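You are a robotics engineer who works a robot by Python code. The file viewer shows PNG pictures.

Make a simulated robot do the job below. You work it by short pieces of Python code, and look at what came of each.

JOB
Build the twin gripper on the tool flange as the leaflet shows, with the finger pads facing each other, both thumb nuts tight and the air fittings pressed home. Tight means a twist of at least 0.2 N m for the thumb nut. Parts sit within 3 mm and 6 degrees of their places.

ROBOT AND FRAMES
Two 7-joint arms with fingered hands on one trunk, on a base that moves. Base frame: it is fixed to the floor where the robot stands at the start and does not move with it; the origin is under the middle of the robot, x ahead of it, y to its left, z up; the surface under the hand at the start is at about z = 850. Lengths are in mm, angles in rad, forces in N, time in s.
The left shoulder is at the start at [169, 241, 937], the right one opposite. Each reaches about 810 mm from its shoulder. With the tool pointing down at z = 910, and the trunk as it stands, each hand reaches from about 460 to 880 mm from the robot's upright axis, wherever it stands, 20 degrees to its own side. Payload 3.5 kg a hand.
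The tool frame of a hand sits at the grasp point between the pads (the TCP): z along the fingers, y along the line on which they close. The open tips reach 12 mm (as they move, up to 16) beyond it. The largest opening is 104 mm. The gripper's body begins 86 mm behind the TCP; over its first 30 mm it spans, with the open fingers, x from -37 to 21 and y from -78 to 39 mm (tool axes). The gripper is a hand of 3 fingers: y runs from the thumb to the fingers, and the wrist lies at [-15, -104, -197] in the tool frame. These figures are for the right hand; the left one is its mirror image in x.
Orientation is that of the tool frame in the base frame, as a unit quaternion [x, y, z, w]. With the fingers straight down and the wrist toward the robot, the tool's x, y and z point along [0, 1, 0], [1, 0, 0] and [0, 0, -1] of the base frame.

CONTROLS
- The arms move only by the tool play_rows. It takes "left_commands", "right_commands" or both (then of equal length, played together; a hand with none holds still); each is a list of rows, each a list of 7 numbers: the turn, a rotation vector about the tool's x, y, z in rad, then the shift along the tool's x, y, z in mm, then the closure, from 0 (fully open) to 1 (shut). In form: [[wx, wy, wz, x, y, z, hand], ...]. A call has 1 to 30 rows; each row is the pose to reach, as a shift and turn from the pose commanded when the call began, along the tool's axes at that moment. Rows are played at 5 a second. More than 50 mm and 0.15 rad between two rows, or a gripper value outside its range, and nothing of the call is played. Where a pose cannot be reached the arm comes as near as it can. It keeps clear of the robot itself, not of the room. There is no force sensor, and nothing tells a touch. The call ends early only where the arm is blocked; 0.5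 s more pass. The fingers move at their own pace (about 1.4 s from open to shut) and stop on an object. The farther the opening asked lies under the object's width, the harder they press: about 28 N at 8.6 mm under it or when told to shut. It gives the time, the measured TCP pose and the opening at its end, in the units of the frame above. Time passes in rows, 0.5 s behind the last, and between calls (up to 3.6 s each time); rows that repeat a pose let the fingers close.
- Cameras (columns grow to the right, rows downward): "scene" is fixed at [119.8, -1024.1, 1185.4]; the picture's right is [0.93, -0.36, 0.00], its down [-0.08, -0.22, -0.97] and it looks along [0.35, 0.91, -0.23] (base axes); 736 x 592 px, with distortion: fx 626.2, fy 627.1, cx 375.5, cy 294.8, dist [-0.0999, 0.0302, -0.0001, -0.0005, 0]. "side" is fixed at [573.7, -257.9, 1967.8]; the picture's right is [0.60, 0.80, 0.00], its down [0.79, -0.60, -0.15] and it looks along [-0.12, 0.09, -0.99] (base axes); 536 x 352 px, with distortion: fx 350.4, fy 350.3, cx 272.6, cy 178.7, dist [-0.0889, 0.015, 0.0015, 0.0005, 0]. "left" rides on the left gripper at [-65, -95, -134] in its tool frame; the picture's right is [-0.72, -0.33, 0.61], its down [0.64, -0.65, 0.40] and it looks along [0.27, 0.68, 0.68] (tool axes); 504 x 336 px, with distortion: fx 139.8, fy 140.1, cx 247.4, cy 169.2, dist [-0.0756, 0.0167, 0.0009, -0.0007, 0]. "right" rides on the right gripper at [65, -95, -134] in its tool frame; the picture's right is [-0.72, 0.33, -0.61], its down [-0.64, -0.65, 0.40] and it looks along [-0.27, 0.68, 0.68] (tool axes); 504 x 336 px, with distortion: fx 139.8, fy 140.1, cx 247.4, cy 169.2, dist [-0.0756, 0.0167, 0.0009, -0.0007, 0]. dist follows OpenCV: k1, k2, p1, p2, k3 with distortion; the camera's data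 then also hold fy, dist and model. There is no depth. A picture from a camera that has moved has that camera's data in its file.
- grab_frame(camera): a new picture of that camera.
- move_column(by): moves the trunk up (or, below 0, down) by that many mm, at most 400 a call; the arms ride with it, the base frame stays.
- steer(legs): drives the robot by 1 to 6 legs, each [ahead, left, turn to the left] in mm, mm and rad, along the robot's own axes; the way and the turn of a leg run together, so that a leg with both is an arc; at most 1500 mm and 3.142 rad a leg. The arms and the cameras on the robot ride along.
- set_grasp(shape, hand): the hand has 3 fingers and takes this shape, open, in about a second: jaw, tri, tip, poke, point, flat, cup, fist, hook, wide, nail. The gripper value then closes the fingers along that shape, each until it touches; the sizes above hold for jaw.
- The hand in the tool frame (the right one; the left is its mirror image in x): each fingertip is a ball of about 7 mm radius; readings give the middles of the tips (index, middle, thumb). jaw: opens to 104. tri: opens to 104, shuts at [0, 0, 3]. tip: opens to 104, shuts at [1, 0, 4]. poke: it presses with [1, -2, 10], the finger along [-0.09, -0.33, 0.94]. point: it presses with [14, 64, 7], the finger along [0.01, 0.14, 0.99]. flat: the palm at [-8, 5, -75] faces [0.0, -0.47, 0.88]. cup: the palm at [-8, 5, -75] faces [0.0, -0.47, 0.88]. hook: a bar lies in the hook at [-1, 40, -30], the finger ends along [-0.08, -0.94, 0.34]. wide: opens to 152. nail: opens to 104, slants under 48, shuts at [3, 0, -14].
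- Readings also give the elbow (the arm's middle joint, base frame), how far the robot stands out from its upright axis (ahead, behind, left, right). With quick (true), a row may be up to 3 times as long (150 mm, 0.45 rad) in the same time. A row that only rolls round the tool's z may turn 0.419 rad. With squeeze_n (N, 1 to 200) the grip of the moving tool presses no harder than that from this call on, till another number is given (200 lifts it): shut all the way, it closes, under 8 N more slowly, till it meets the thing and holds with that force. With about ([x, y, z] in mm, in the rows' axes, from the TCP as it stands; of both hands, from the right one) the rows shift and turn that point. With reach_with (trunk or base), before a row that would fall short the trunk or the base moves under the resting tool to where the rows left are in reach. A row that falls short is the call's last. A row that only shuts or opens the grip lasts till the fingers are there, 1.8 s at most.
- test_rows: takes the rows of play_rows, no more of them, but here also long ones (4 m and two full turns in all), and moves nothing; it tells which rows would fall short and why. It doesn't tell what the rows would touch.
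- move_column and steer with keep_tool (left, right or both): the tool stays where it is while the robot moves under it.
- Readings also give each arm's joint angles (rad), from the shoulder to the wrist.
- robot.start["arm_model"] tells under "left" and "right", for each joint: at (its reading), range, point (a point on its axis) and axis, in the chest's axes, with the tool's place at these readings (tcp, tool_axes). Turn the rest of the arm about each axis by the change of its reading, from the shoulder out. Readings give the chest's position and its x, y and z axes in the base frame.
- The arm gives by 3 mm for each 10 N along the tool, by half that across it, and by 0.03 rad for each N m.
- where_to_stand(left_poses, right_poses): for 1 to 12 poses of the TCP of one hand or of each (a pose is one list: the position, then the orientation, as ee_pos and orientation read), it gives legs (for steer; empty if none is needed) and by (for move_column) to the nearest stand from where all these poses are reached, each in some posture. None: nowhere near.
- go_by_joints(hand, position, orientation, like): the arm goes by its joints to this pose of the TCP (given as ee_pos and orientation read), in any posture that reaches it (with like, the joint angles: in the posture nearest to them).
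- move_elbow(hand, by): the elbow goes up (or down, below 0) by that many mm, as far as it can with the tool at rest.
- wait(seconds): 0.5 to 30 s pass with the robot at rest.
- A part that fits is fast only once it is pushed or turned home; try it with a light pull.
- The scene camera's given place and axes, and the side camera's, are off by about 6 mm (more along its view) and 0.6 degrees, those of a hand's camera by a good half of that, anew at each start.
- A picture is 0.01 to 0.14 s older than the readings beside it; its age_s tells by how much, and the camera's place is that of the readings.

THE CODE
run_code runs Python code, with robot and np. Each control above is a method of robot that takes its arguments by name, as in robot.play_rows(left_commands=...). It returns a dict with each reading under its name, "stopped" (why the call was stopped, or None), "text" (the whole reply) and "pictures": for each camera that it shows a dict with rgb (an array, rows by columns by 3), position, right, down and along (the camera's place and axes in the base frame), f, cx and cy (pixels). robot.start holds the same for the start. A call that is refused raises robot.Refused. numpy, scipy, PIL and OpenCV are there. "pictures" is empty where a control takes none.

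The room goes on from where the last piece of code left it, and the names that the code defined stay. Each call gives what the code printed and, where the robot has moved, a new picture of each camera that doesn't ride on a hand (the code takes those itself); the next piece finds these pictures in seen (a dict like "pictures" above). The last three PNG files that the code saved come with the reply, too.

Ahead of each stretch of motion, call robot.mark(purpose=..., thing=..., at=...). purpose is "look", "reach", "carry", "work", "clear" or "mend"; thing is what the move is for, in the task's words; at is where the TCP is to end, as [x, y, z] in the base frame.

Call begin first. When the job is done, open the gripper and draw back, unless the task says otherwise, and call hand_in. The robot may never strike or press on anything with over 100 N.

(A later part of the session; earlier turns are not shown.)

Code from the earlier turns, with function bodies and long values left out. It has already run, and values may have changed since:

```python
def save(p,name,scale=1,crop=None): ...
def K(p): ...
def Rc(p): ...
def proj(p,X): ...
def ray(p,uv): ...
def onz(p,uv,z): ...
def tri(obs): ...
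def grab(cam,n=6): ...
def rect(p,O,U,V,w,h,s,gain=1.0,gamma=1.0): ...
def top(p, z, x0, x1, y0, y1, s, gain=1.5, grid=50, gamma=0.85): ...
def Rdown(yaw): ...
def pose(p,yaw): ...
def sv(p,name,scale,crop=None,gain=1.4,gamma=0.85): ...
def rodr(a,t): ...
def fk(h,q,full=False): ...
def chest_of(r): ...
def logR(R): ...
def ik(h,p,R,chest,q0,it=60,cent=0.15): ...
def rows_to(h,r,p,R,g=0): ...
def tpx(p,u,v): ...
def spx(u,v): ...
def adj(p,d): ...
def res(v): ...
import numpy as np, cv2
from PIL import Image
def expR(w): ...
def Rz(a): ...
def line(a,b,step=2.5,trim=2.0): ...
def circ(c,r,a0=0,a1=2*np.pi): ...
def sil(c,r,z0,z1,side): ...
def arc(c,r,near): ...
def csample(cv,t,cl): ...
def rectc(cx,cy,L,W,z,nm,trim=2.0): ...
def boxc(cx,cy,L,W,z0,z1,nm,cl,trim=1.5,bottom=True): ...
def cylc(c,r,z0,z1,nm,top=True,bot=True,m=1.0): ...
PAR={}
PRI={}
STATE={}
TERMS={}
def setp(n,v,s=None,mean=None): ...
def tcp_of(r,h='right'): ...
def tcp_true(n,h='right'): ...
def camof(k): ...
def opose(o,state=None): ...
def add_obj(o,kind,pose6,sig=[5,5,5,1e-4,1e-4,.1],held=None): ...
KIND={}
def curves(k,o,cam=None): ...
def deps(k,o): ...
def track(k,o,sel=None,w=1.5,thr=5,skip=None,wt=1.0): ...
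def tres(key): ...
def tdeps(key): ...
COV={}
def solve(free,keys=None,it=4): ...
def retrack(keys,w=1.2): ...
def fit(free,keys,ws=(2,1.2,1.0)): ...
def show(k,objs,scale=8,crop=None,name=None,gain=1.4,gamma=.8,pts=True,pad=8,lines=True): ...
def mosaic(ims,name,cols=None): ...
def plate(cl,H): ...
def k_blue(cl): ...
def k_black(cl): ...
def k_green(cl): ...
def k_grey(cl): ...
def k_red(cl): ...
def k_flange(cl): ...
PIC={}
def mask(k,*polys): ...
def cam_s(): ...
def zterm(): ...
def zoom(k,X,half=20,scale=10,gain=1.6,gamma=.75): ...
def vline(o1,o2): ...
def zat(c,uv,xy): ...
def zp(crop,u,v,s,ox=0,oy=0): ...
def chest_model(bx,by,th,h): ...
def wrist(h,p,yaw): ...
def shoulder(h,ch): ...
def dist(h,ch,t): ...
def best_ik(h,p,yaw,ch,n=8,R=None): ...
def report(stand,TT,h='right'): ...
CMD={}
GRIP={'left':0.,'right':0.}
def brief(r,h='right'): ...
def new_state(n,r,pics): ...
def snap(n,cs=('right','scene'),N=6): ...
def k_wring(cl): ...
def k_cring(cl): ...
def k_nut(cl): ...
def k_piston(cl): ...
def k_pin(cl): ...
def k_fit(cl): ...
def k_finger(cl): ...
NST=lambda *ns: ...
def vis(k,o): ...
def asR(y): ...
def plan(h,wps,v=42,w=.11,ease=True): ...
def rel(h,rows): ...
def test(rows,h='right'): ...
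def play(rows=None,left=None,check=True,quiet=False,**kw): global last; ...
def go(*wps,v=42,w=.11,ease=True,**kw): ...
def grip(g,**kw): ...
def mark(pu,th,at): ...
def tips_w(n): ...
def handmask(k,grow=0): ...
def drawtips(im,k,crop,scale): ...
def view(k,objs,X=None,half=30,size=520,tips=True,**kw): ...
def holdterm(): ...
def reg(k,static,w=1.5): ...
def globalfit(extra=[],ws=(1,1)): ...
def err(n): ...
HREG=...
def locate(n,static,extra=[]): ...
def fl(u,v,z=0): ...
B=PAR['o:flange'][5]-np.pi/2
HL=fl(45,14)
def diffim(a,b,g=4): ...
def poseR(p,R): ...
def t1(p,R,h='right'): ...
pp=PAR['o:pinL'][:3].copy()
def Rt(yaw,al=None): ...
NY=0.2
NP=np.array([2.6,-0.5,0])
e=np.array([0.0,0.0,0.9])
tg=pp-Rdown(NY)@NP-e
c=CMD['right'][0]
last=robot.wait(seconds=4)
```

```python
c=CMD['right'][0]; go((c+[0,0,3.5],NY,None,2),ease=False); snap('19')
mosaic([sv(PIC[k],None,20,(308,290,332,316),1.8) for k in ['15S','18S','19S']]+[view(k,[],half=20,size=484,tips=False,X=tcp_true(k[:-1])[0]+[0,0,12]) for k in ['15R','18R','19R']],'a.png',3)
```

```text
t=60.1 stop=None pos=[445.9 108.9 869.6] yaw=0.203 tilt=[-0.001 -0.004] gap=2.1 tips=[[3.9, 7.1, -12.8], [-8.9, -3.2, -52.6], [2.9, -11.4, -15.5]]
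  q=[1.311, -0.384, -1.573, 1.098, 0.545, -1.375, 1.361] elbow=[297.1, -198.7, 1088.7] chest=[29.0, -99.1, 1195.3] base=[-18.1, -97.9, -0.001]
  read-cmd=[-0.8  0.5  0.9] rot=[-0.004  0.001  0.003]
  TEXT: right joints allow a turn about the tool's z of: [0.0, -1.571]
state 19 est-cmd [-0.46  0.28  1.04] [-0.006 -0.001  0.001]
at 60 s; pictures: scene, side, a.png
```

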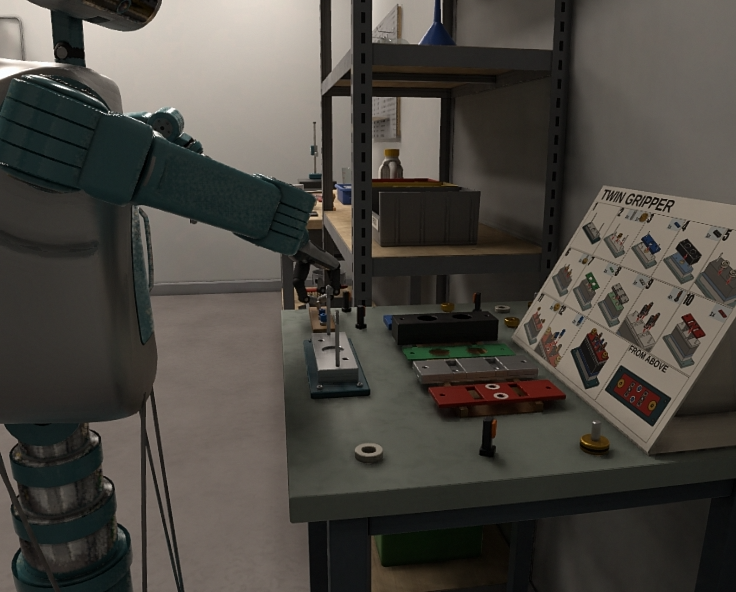

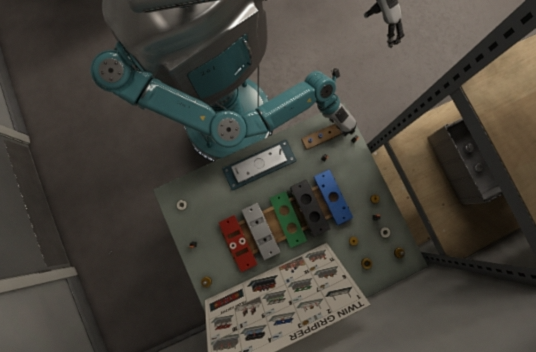

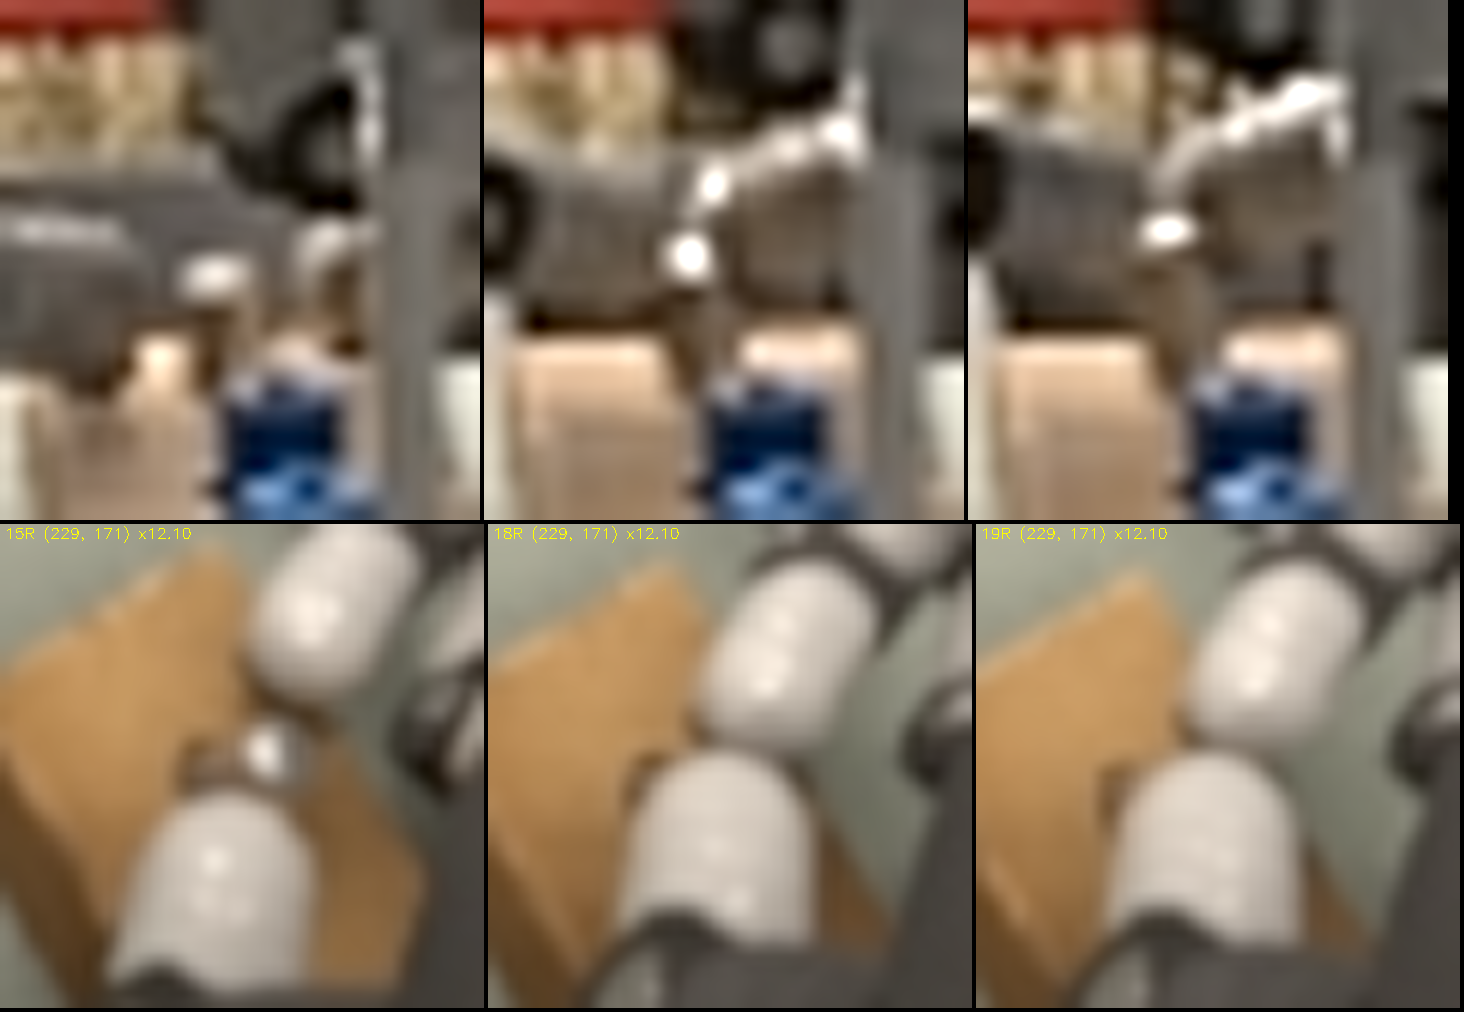

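```python
c=CMD['right'][0]; go((c+[0,0,14],NY,None,2.5),ease=False); snap('20')
mosaic([sv(PIC[k],None,20,(308,282,332,316),1.8) for k in ['19S','20S']]+[view(k,[],half=25,size=680,tips=False,X=tcp_true(k[:-1])[0]+[0,0,5]) for k in ['20R']],'a.png',3)
```

```text
t=61.7 stop=None pos=[446.  109.7 882.9] yaw=0.203 tilt=[ 0.002 -0.004] gap=2.1 tips=[[3.9, 7.1, -12.8], [-8.9, -3.2, -52.6], [2.9, -11.4, -15.5]]
  q=[1.33, -0.382, -1.55, 1.115, 0.557, -1.401, 1.351] elbow=[298.9, -197.3, 1094.5] chest=[29.1, -99.1, 1195.3] base=[-18.1, -97.9, -0.001]
  read-cmd=[-0.7  1.3  0.2] rot=[-0.004 -0.002  0.003]
  TEXT: right joints allow a turn about the tool's z of: [0.0, -1.571]
state 20 est-cmd [-0.59  1.42  0.6 ] [-0.005 -0.002  0.001]
at 62 s; pictures: scene, side, a.png
```

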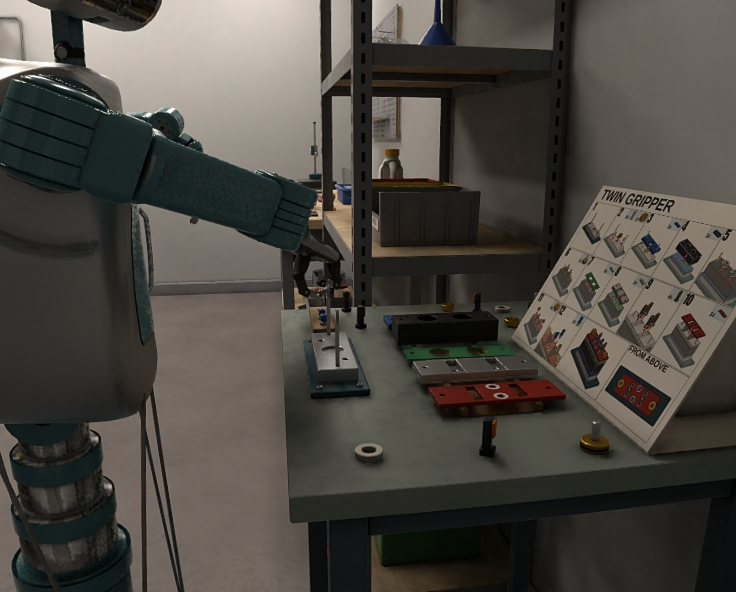

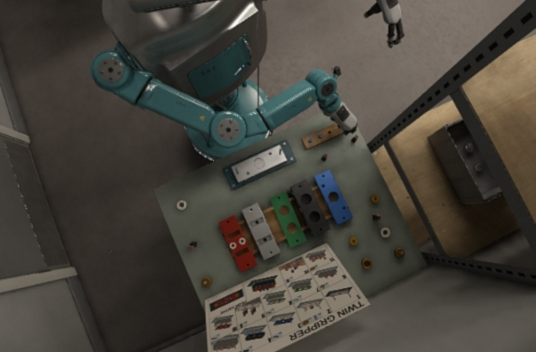

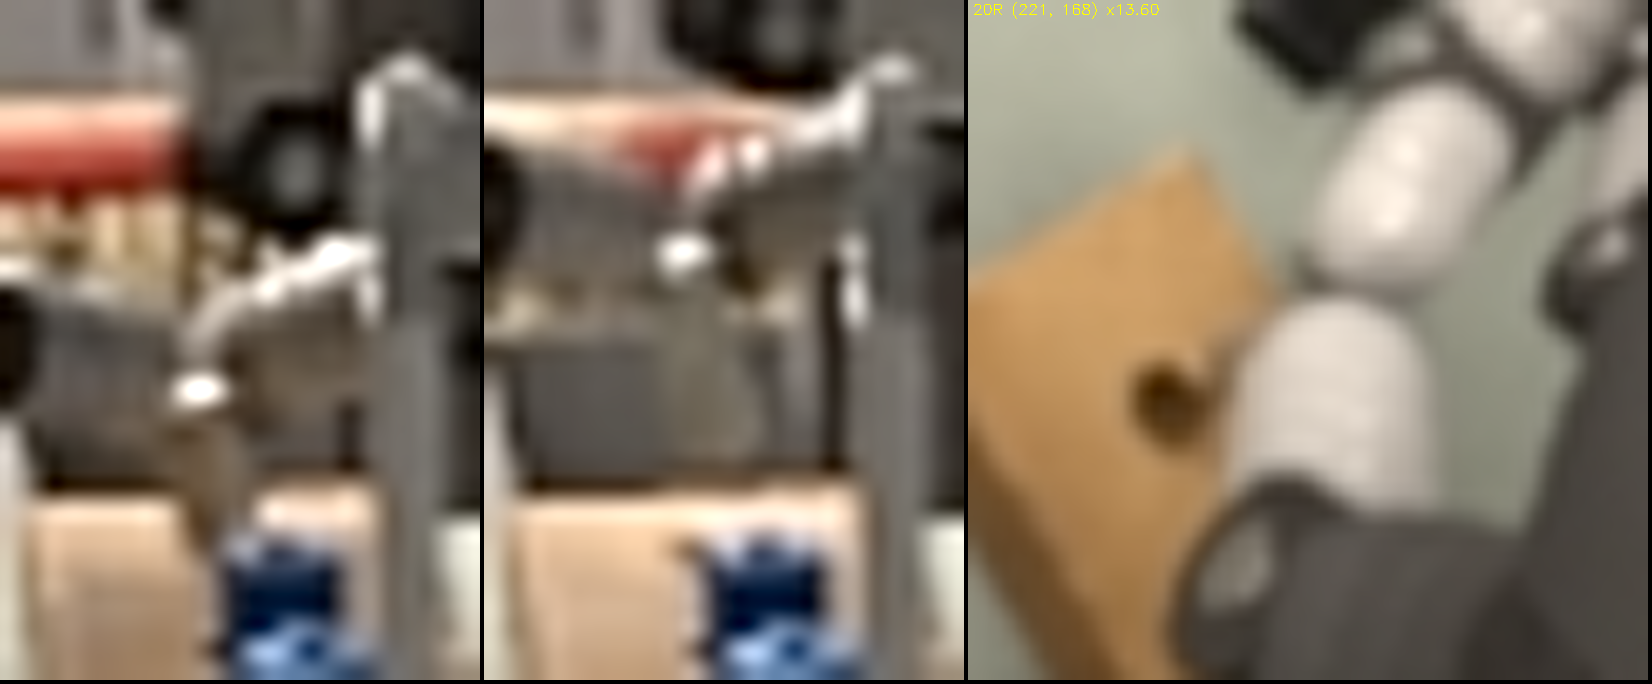

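```python
Y=B-0.3; tg=HL-Rdown(Y)@[2.8,0.5,0]-[0.6,1.0,0]; mark('carry','dowel pin',tg+[0,0,0])
go(([440,85,915],0.15,None,20),([425,15,968],-0.05),([398,-80,988],-0.35),(tg+[0,-2,92],Y),(tg+[0,0,40],Y,None,22),(tg+[0,0,15],Y,None,10),v=30,w=.08); snap('21',N=10)
FREG={'flange':dict(sel='t|Bt|sLs'),'holder':dict(sel='t'),'blue':dict(sel='t|c|h|d'),'black':dict(sel='t|c|b'),'green':dict(sel='t|c')}
locate('21',FREG)
mosaic([view('21R',['flange'],half=25,size=750,pts=False,tips=False),view('21S',[],X=HL+[0,0,15],half=18,size=750,tips=False)],'a.png')
```

```text
t=65.4 stop=None pos=[ 379.  -127.6  897.5] yaw=-0.510 tilt=[-0.001 -0.003] gap=1.8 tips=[[3.9, 7.1, -12.8], [-9.0, -3.8, -53.1], [3.3, -10.9, -14.9]]
  q=[1.738, 0.093, -1.937, 2.03, 1.042, -1.751, 2.496] elbow=[352.0, -341.8, 1193.6] chest=[29.0, -99.1, 1195.6] base=[-18.1, -97.9, -0.001]
  read-cmd=[ 0.6 -0.2  0.3] rot=[-0.003  0.001  0.004]
  TEXT: right joints allow a turn about the tool's z of: [0.698, -1.92]
state 21 est-cmd [0.13 0.29 0.58] [-0.004  0.001  0.004]
true 21 [ 378.95 -126.78  898.27] true-cmd [0.52 0.61 1.03] [-0.005  0.001  0.002] n [0.4  0.32 0.46] sd [0.08 0.06 0.16]
at 65 s; pictures: scene, side, a.png
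```

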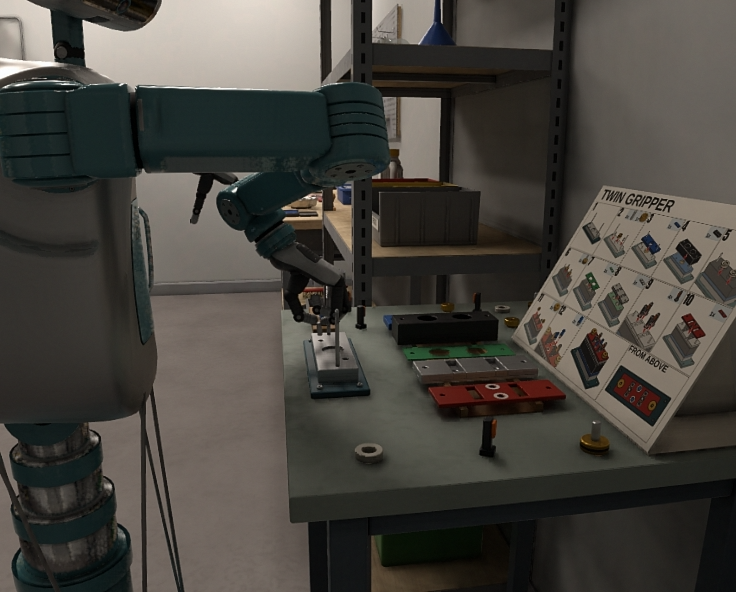

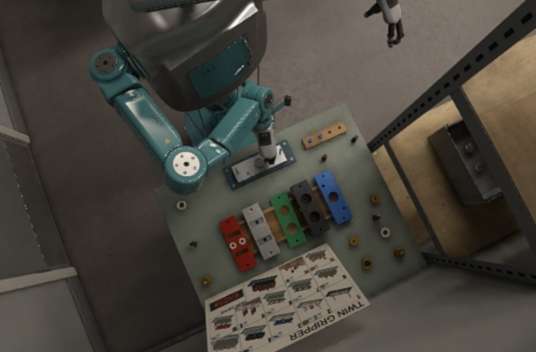

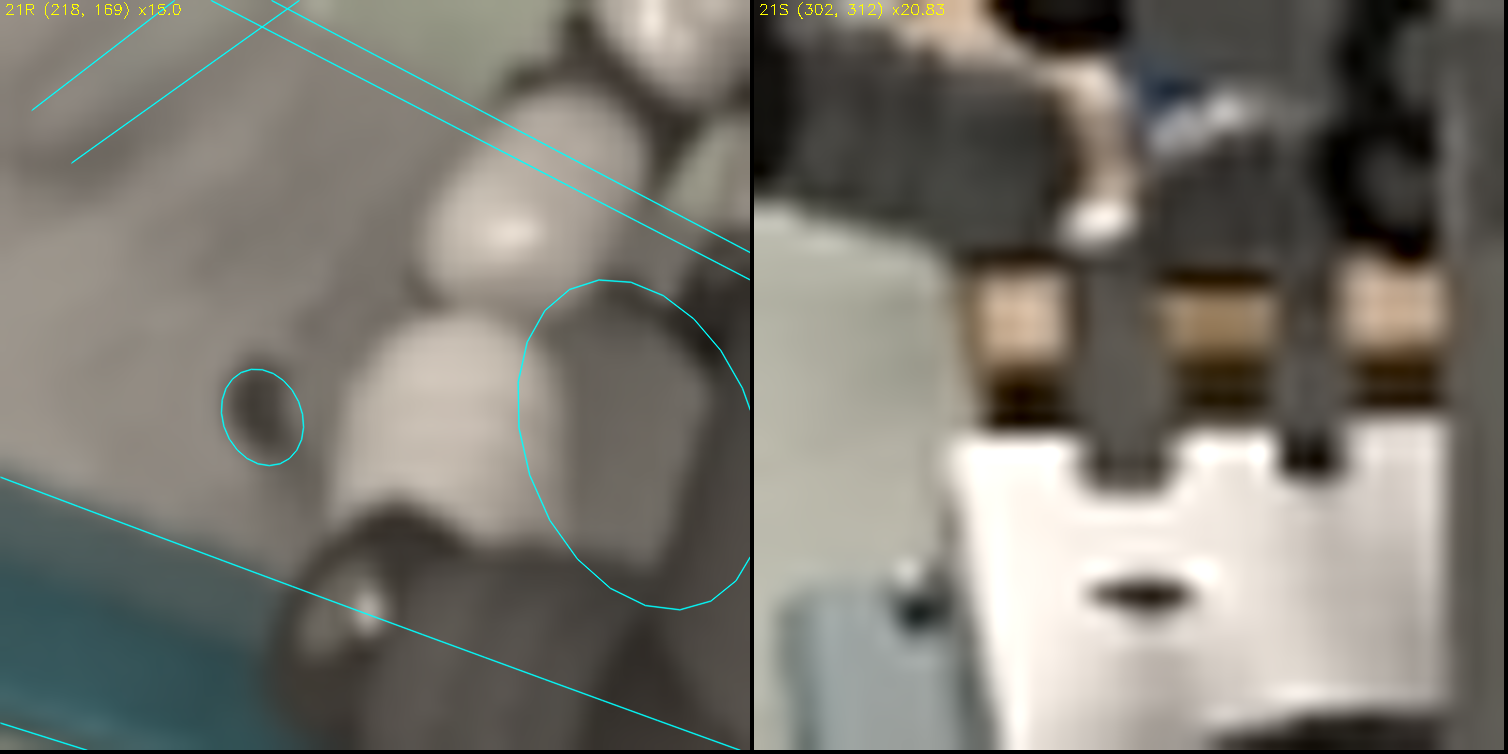

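```python
locate('20',HREG); locate('19',HREG)
# re-anchor scene camera on flange edges in this picture
track('21S','flange',sel='t|Bt-x|Bt\\+y|Bt-y|v|Bb|s[R]|d',w=1.2)
def resid(key): 
    r=tres(key)*.35; i=0
    for it_ in TERMS[key]['items']: n=len(it_[1]); print('  ',it_[0],n,np.median(r[i:i+n]/it_[4]).round(2),end=';'); i+=n
    print()
resid(('21S','flange'))
PAR['d:pin'][:]=[3.3,20]
# up-frame: x=-tool x, y=tool y, z=-tool z
add_obj('hp','pin',[-3.2,-2,13,0.09,0,0],[.8,2,2,.15,.04,1e-4],held='right')
def k_pin(cl):
    r,H=PAR['d:pin']; d=cylc([0,0],r,-7,0,'u',bot=False); d.update(cylc([0,0],r,-H,-7,'l',top=False)); return d
KIND['pin']=(k_pin,['d:pin'])
track('21S','hp',sel='l',w=1.5)
PRI['d:pin']=(np.array([3.3,20.]),np.array([.5,1e-4]))
fit(['o:hp','d:pin'],[('21S','hp')]); print(PAR['o:hp'],COV['o:hp'],PAR['d:pin'])
mosaic([view('21S',['hp'],X=HL+[0,0,15],half=14,size=560,tips=False),view('20R',['hp'],half=14,size=560,tips=False,gain=1.2,gamma=1),view('21R',['hp'],half=14,size=560,tips=False,gain=2,gamma=1.5),view('20S',['hp'],half=14,size=560,tips=False),view('20R',[],half=14,size=560,tips=False,gain=1.2,gamma=1),view('21R',[],half=14,size=560,tips=False,gain=2,gamma=1.5)],'a.png',3)
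```

```text
true 20 [446.71 108.82 883.54] true-cmd [-0.02  0.38  0.84] [-0.004 -0.002  0.001] n [ 0.57 -1.04  0.24] sd [0.12 0.16 0.19]
true 19 [446.23 107.97 869.64] true-cmd [-0.5  -0.47  0.94] [-0.004 -0.001 -0.   ] n [-0.04 -0.75 -0.09] sd [0.12 0.15 0.17]
   t+y 24 0.2;   t-x 24 -0.01;   t-y 24 0.32;   t+x 18 -0.02;   v+x+y 4 -0.96;   v-x-y 6 0.18;   d+ 8 0.05;   d- 8 -0.06;   sRs1 33 -0.01;   sRs2 32 -0.03;   sRtn 2 -0.05;   sRtf 2 1.08;   Bt+y 33 -0.28;   Bt-x 37 0.21;   Bt-y 36 0.12;   Bb+y 34 0.32;   Bb-x 37 -0.01;
[-3.147 -2.889 12.717  0.07   0.     0.   ] [0.791 0.804 0.448 0.058 0.04  0.   ] [ 3.762 20.   ]
at 65 s; pictures: a.png
```

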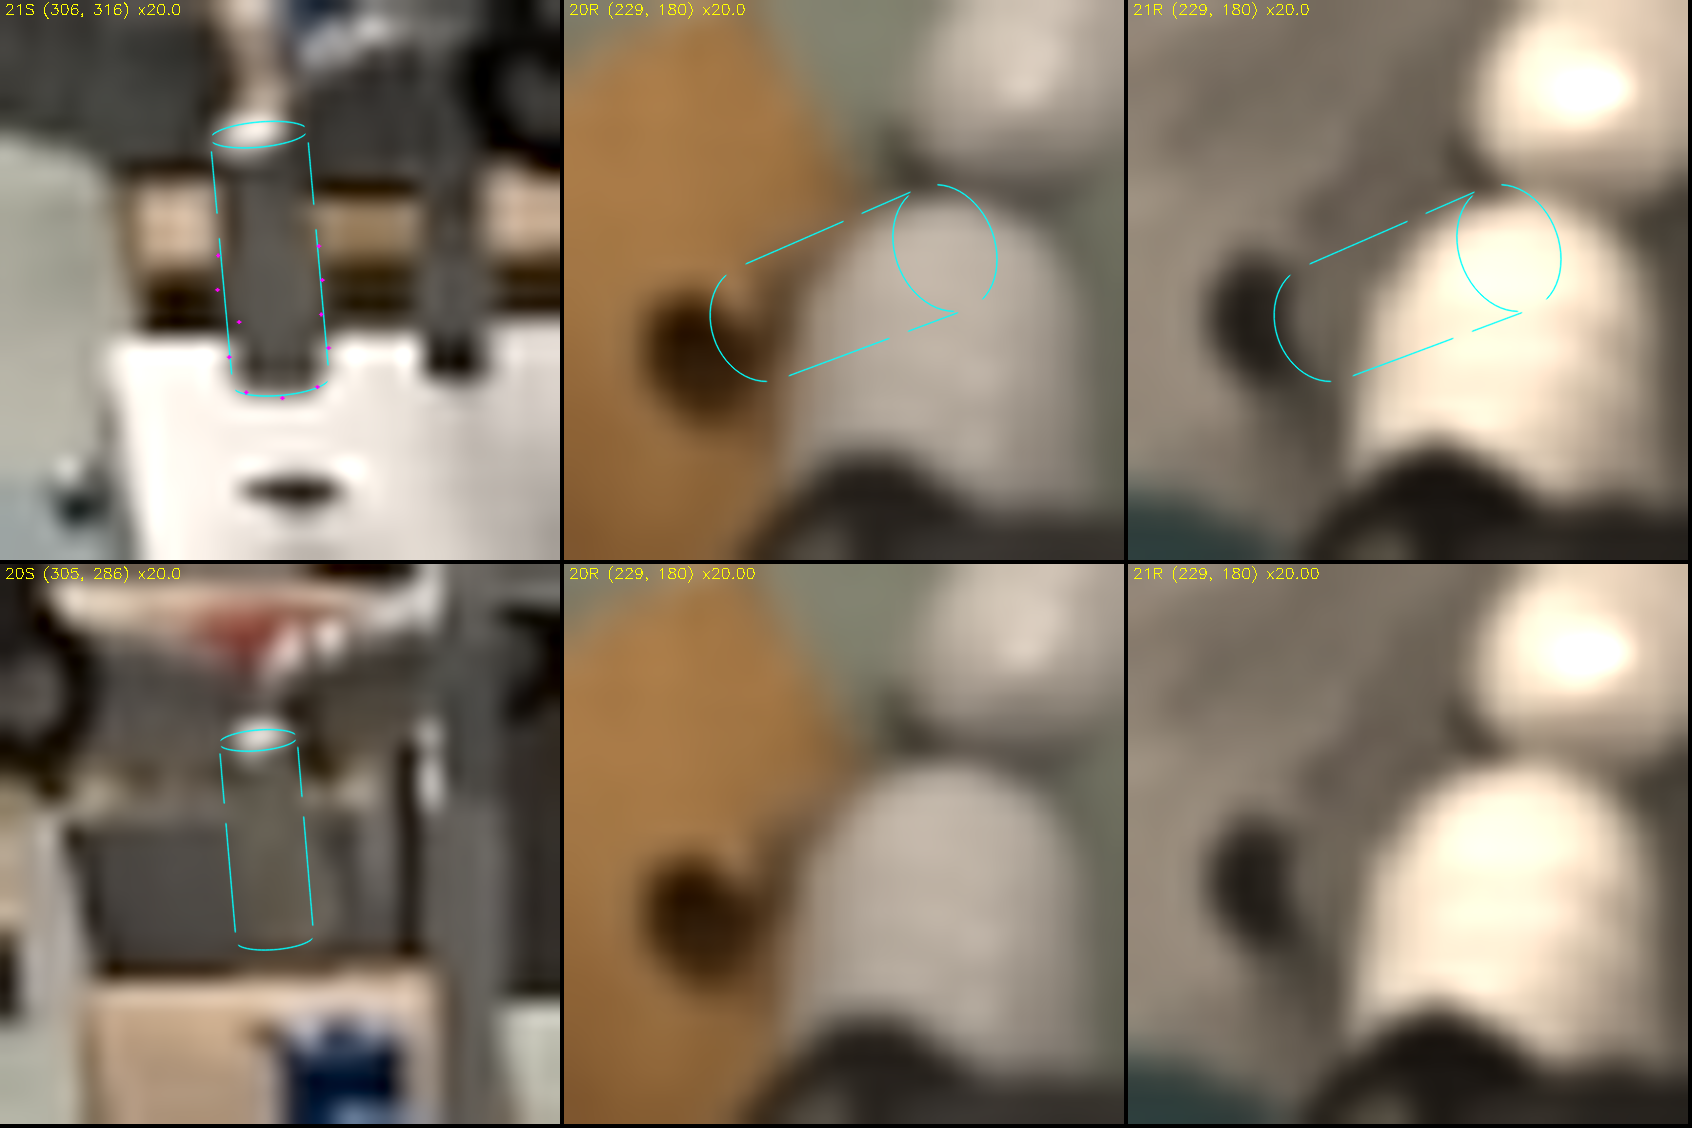

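```python
def place_cmd(n,o,local,target,Rw=None,axis_only=False,gain=1.0):
    """command pose that puts the held object's local point at target, with its axes turned to Rw"""
    tp,tR=tcp_true(n); p,R=opose(o,n); X=p+R@np.array(local,float)
    if axis_only:
        a=R[:,2]; w=np.cross(a,[0,0,1.]); dR=expR(w*gain)
    elif Rw is None: dR=np.eye(3)
    else: dR=expR(logR(Rw@R.T)*gain)
    ntp=np.array(target)+dR@(tp-X); cp,cR=STATE[n]['cmd']
    print('point now',X.round(2),'target',np.round(target,2),'diff',(np.array(target)-X).round(2),'turn',logR(dR).round(3))
    return cp+(ntp-tp),dR@cR
PAR['o:hp'][0]=-2.7; PRI['o:hp'][0][0]=-2.7; PRI['o:hp'][1][0]=0.1; fit(['o:hp'],[('21S','hp')])
p1,R1=place_cmd('21','hp',[0,0,-20],HL+[0,0,1.5],axis_only=True)
go((p1,R1),v=3,w=.03,ease=False); snap('22',N=10); locate('22',FREG)
track('22S','hp',sel='ls|us',w=1.5); fit(['o:hp'],[('22S','hp')]); print(PAR['o:hp']); place_cmd('22','hp',[0,0,-20],HL)
mosaic([view('22S',['hp','flange'],X=HL+[0,0,10],half=14,size=560,tips=False),view('22R',['hp','flange'],half=14,size=560,tips=False,gain=2,gamma=1.5,pts=False),view('22S',[],X=HL+[0,0,10],half=14,size=560,tips=False),view('22R',[],half=14,size=560,tips=False,gain=2,gamma=1.5)],'a.png',2)
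```

```text
point now [ 379.08 -123.79  891.14] target [ 380.84 -124.2   883.73] diff [ 1.76 -0.42 -7.41] turn [0.041 0.064 0.   ]
t=66.3 stop=None pos=[ 380.9 -127.2  890. ] yaw=-0.512 tilt=[-0.059  0.042] gap=1.5 tips=[[3.9, 7.1, -12.8], [-9.0, -3.8, -53.1], [3.3, -10.9, -14.9]]
  q=[1.719, 0.141, -1.923, 2.014, 1.045, -1.684, 2.447] elbow=[352.8, -353.5, 1187.3] chest=[29.1, -99.1, 1195.5] base=[-18.1, -97.9, -0.001]
  read-cmd=[0.3 0.9 0.3] rot=[ 0.001 -0.004  0.002]
  TEXT: right joints allow a turn about the tool's z of: [0.873, -1.745]
state 22 est-cmd [0.17 0.76 0.74] [ 0.    -0.004  0.003]
true 22 [ 381.4  -126.94  890.48] true-cmd [0.77 1.16 0.8 ] [-0.002 -0.004  0.002] n [0.6  0.4  0.06] sd [0.06 0.05 0.14]
[-2.699 -3.016 13.01  -0.009 -0.002  0.   ]
point now [ 379.51 -122.78  883.75] target [ 380.84 -124.2   882.23] diff [ 1.33 -1.42 -1.52] turn [0. 0. 0.]
at 66 s; pictures: scene, side, a.png
```

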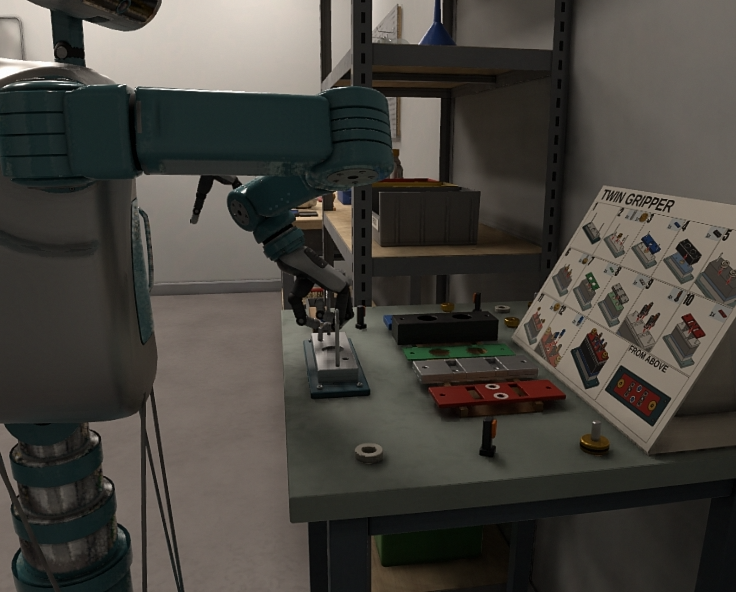

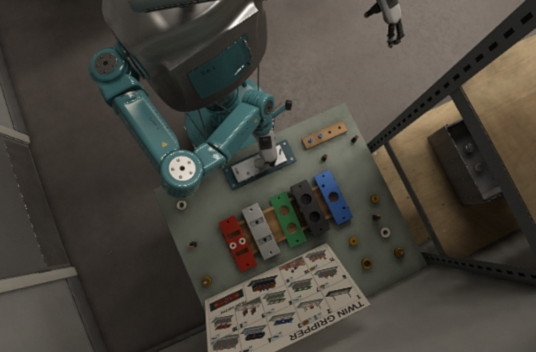

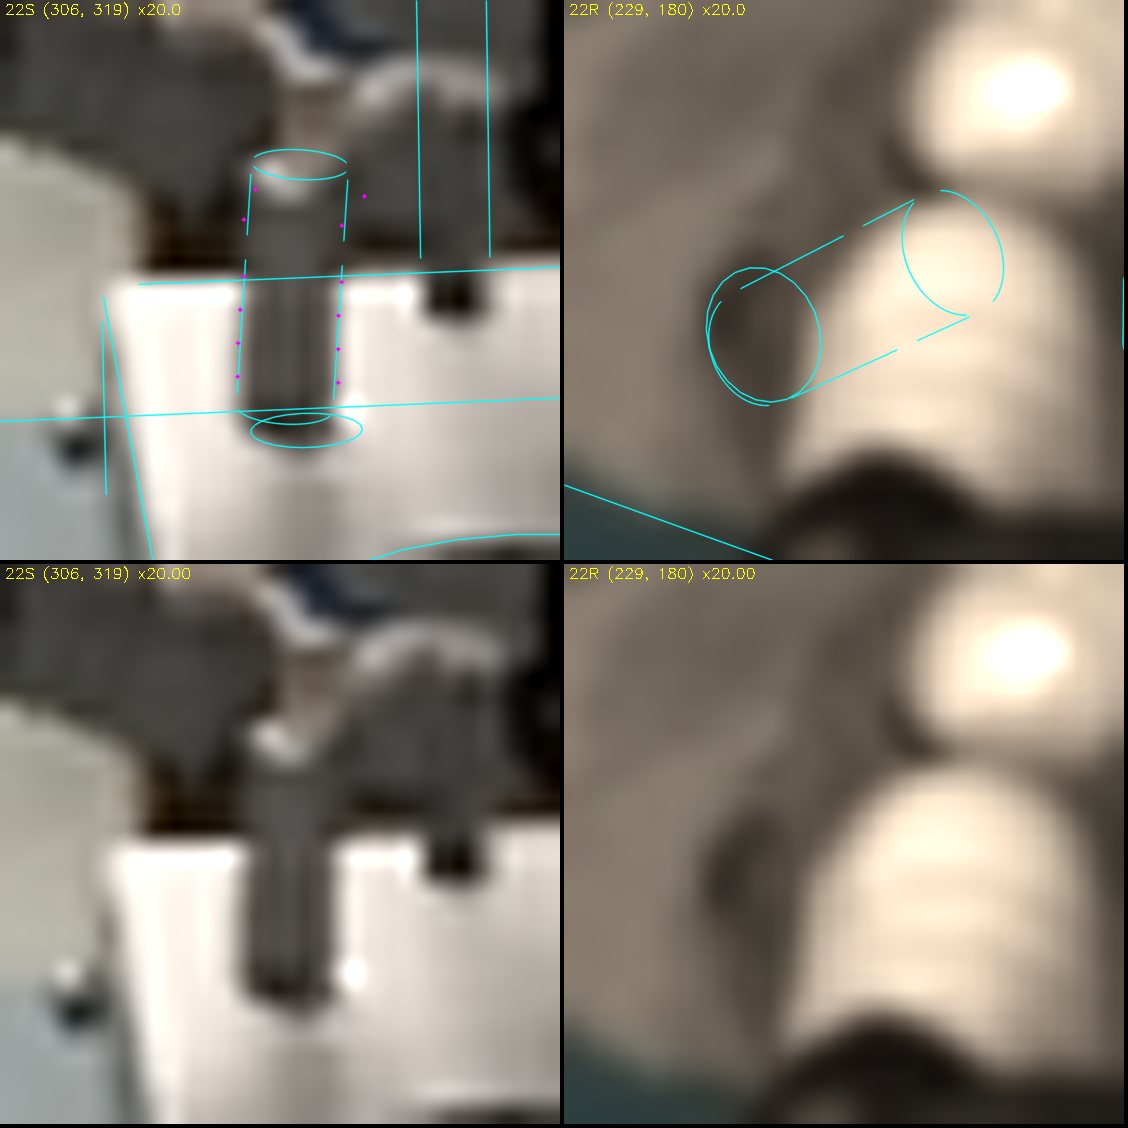

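```python
c,R1=CMD['right']; p1=c+[1.15,-0.8,0]
play([(p1,R1,1.),(p1+[0,0,-1],R1,1.),(p1+[0,0,-2.2],R1,1.),(p1+[0,0,-3.4],R1,1.),(p1+[0,0,-4.6],R1,1.)]); snap('23',N=8); locate('23',FREG)
mosaic([view('23S',['hp','flange'],X=HL+[0,0,10],half=14,size=560,tips=False),view('23S',[],X=HL+[0,0,10],half=14,size=560,tips=False),view('23R',[],half=14,size=560,tips=False,gain=2,gamma=1.5)],'a.png')
```

```text
t=67.6 stop=None pos=[ 382.  -128.   886.3] yaw=-0.512 tilt=[-0.057  0.043] gap=1.4 tips=[[3.9, 7.1, -12.8], [-9.0, -3.8, -53.1], [3.3, -10.9, -14.9]]
  q=[1.71, 0.145, -1.932, 2.012, 1.031, -1.677, 2.449] elbow=[350.6, -356.8, 1184.5] chest=[29.0, -99.1, 1195.6] base=[-18.1, -97.9, -0.001]
  read-cmd=[0.2 0.9 1.2] rot=[ 0.002 -0.006  0.002]
  TEXT: right joints allow a turn about the tool's z of: [0.873, -1.92]
state 23 est-cmd [-0.57  1.06  1.73] [ 0.001 -0.005  0.003]
true 23 [ 381.96 -128.01  886.61] true-cmd [0.18 0.89 1.53] [ 0.001 -0.005  0.002] n [ 0.74 -0.17 -0.21] sd [0.07 0.05 0.14]
at 68 s; pictures: scene, side, a.png
```

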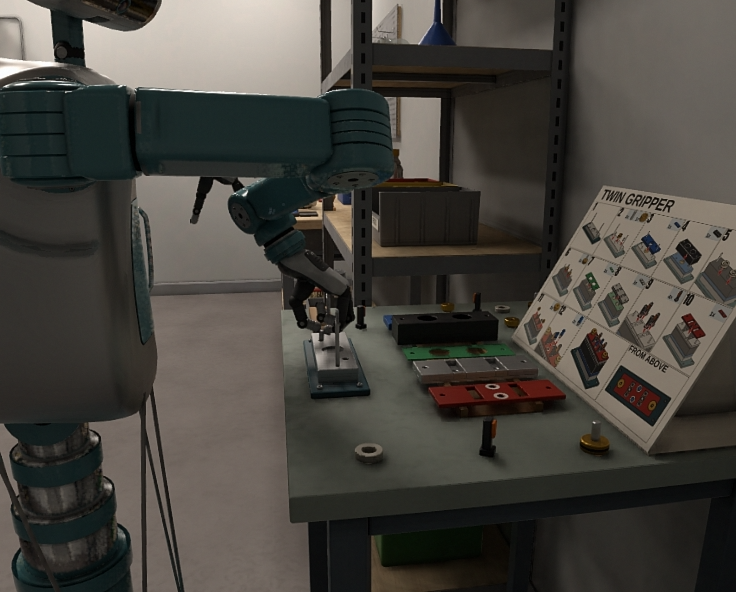

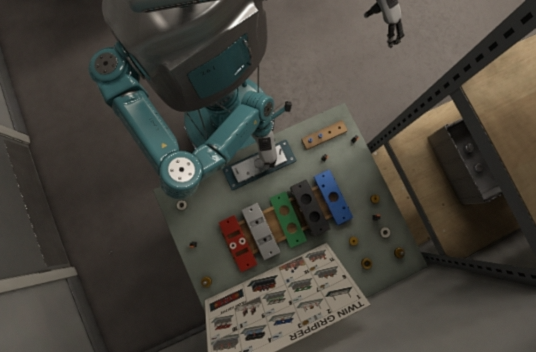

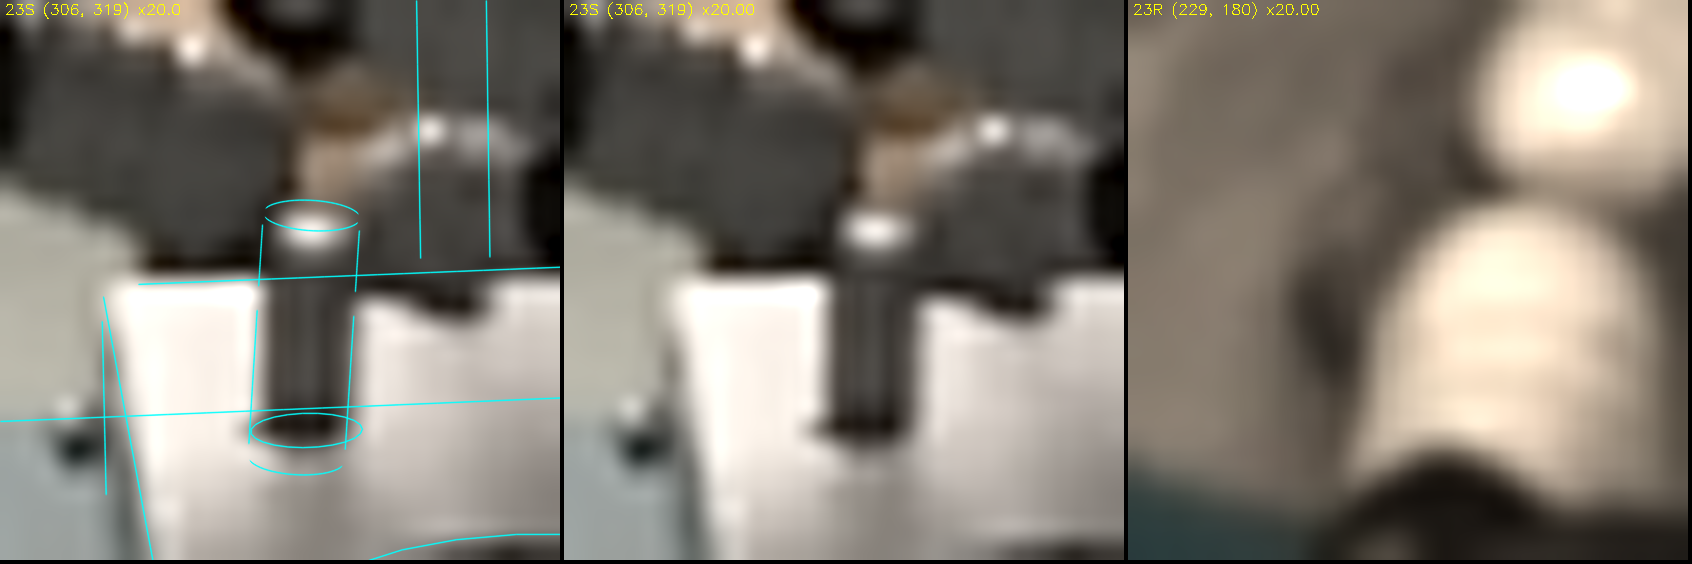

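```python
c,R1=CMD['right']
play([(c+[0,0,-k],R1,1.) for k in (2,4,6)]); 
mark('clear','dowel pin',c+[0,0,100]); grip(0.86); c=CMD['right'][0]
go((c+[0,0,25],R1,None,10),(c+[0,-2,110],Y,None,30),ease=False); snap('24',('right','scene','side')); locate('24',FREG)
mosaic([view('24S',[],X=HL+[0,0,10],half=20,size=700,tips=False),view('24R',['flange'],X=HL,half=40,size=700,tips=False,pts=False)],'a.png')
```

```text
t=68.5 stop=None pos=[ 381.5 -128.8  879.9] yaw=-0.512 tilt=[-0.057  0.043] gap=1.6 tips=[[3.9, 7.1, -12.8], [-9.0, -3.8, -53.1], [3.3, -10.9, -14.9]]
  q=[1.709, 0.138, -1.953, 2.004, 1.026, -1.66, 2.459] elbow=[348.7, -356.4, 1185.6] chest=[29.1, -98.8, 1196.5] base=[-18.1, -97.9, -0.001]
  read-cmd=[-0.3  0.1  0.8] rot=[ 0.002 -0.006  0.002]
  TEXT: right joints allow a turn about the tool's z of: [0.873, -1.92]
t=69.7 stop=None pos=[ 381.5 -128.8  879.5] yaw=-0.512 tilt=[-0.057  0.043] gap=14.7 tips=[[2.9, 14.3, -13.3], [-8.7, -4.6, -49.3], [2.9, -14.4, -15.7]]
  q=[1.709, 0.136, -1.953, 2.004, 1.025, -1.66, 2.459] elbow=[352.0, -353.8, 1180.9] chest=[29.1, -98.8, 1196.5] base=[-18.1, -97.9, -0.001]
  read-cmd=[-0.3  0.1  0.4] rot=[ 0.002 -0.006  0.002]
  TEXT: right joints allow a turn about the tool's z of: [0.873, -1.92]
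t=71.5 stop=None pos=[ 381.8 -128.7  990.7] yaw=-0.510 tilt=[0.002 0.001] gap=15.9 tips=[[2.9, 15.2, -14.2], [-8.6, -4.4, -48.2], [2.3, -15.7, -15.2]]
  q=[1.929, 0.141, -1.789, 2.084, 1.255, -1.794, 2.424] elbow=[340.9, -354.1, 1260.0] chest=[27.7, -98.7, 1199.9] base=[-18.0, -97.9, -0.001]
  read-cmd=[0.  2.2 1.6] rot=[ 0.001 -0.002  0.004]
  TEXT: right joints allow a turn about the tool's z of: [1.571, -5.061]
state 24 est-cmd [-0.16  2.16  0.91] [-0.    -0.001  0.003]
true 24 [ 382.07 -129.34  989.72] true-cmd [0.29 1.56 0.64] [-0.002 -0.001  0.001] n [ 0.45 -0.6  -0.27] sd [0.08 0.13 0.2 ]
at 72 s; pictures: scene, side, a.png
```

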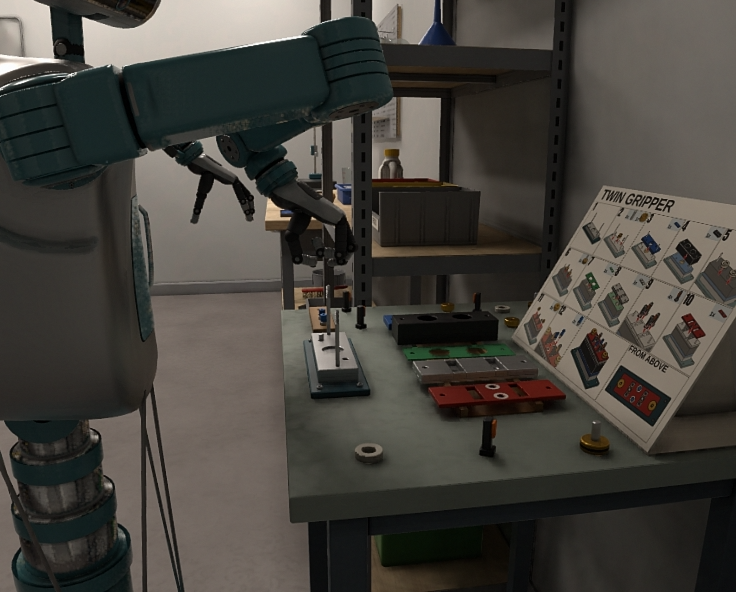

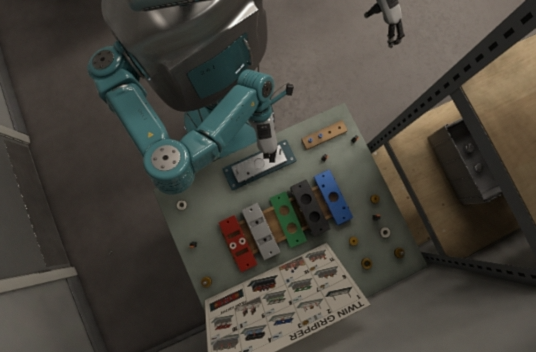

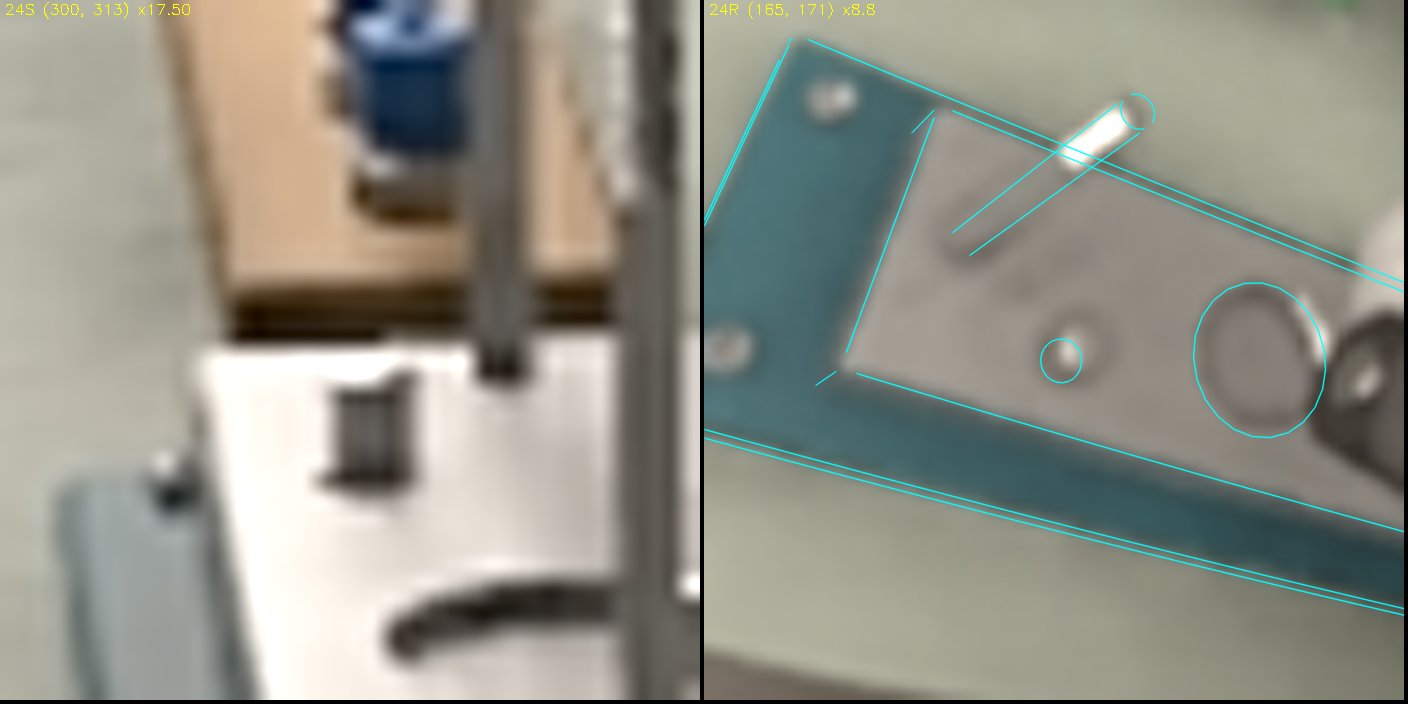

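```python
pr_=PAR['o:red'][:3].copy(); mark('mend','red cover (as a scoop for the fallen dowel pin)',pr_)
last=robot.set_grasp(shape='tri',hand='right'); GRIP['right']=0.
go(([415,-190,1000],B+0.1,0.33),v=25,squeeze_n=200); snap('25'); locate('25',FREG)
def toolgrid(k,im,crop,s,x=0):
    n=PIC[k]['state']; tp,tR=tcp_true(n); cam=camof(k); f=lambda X:((proj(cam,np.array(X)@tR.T+tp)-crop[:2]+.5)*s-.5).round().astype(int)
    for y in range(-70,71,10):
        for z in range(-90,21,10):
            u=f([[x,y,z]])[0]; cv2.drawMarker(im,tuple(map(int,u)),(255,255,0) if y and z else (255,0,0),cv2.MARKER_CROSS,5,1)
    return im
uv=proj(camof('25S'),tcp_true('25')[0])[0]; cr=(int(uv[0]-55),int(uv[1]-70),int(uv[0]+55),int(uv[1]+20))
Image.fromarray(drawtips(toolgrid('25S',sv(PIC['25S'],None,12,cr,2.2,.7).copy(),cr,12),'25S',cr,12)).save('a.png')
```

```text
t=74.4 stop=None pos=[ 414.5 -188.7 1000.5] yaw=-0.110 tilt=[-0.002 -0.004] gap=68.7 tips=[[9.2, 41.9, 4.4], [-9.0, 42.1, 4.0], [0.4, -42.2, 2.9]]
  q=[1.983, 0.51, -1.841, 2.257, 1.054, -1.511, 1.911] elbow=[318.1, -461.4, 1264.1] chest=[27.9, -98.4, 1199.8] base=[-18.1, -97.9, -0.001]
  read-cmd=[-0.5  1.3  0.5] rot=[-0.004  0.002  0.004]
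  TEXT: right joints allow a turn about the tool's z of: [1.396, -4.363]
state 25 est-cmd [-0.78  1.18  0.47] [-0.005  0.002  0.003]
true 25 [ 414.54 -188.47 1001.05] true-cmd [-0.46  1.53  1.05] [-0.005  0.001  0.001] n [0.32 0.35 0.58] sd [0.09 0.1  0.13]
at 74 s; pictures: scene, side, a.png
```

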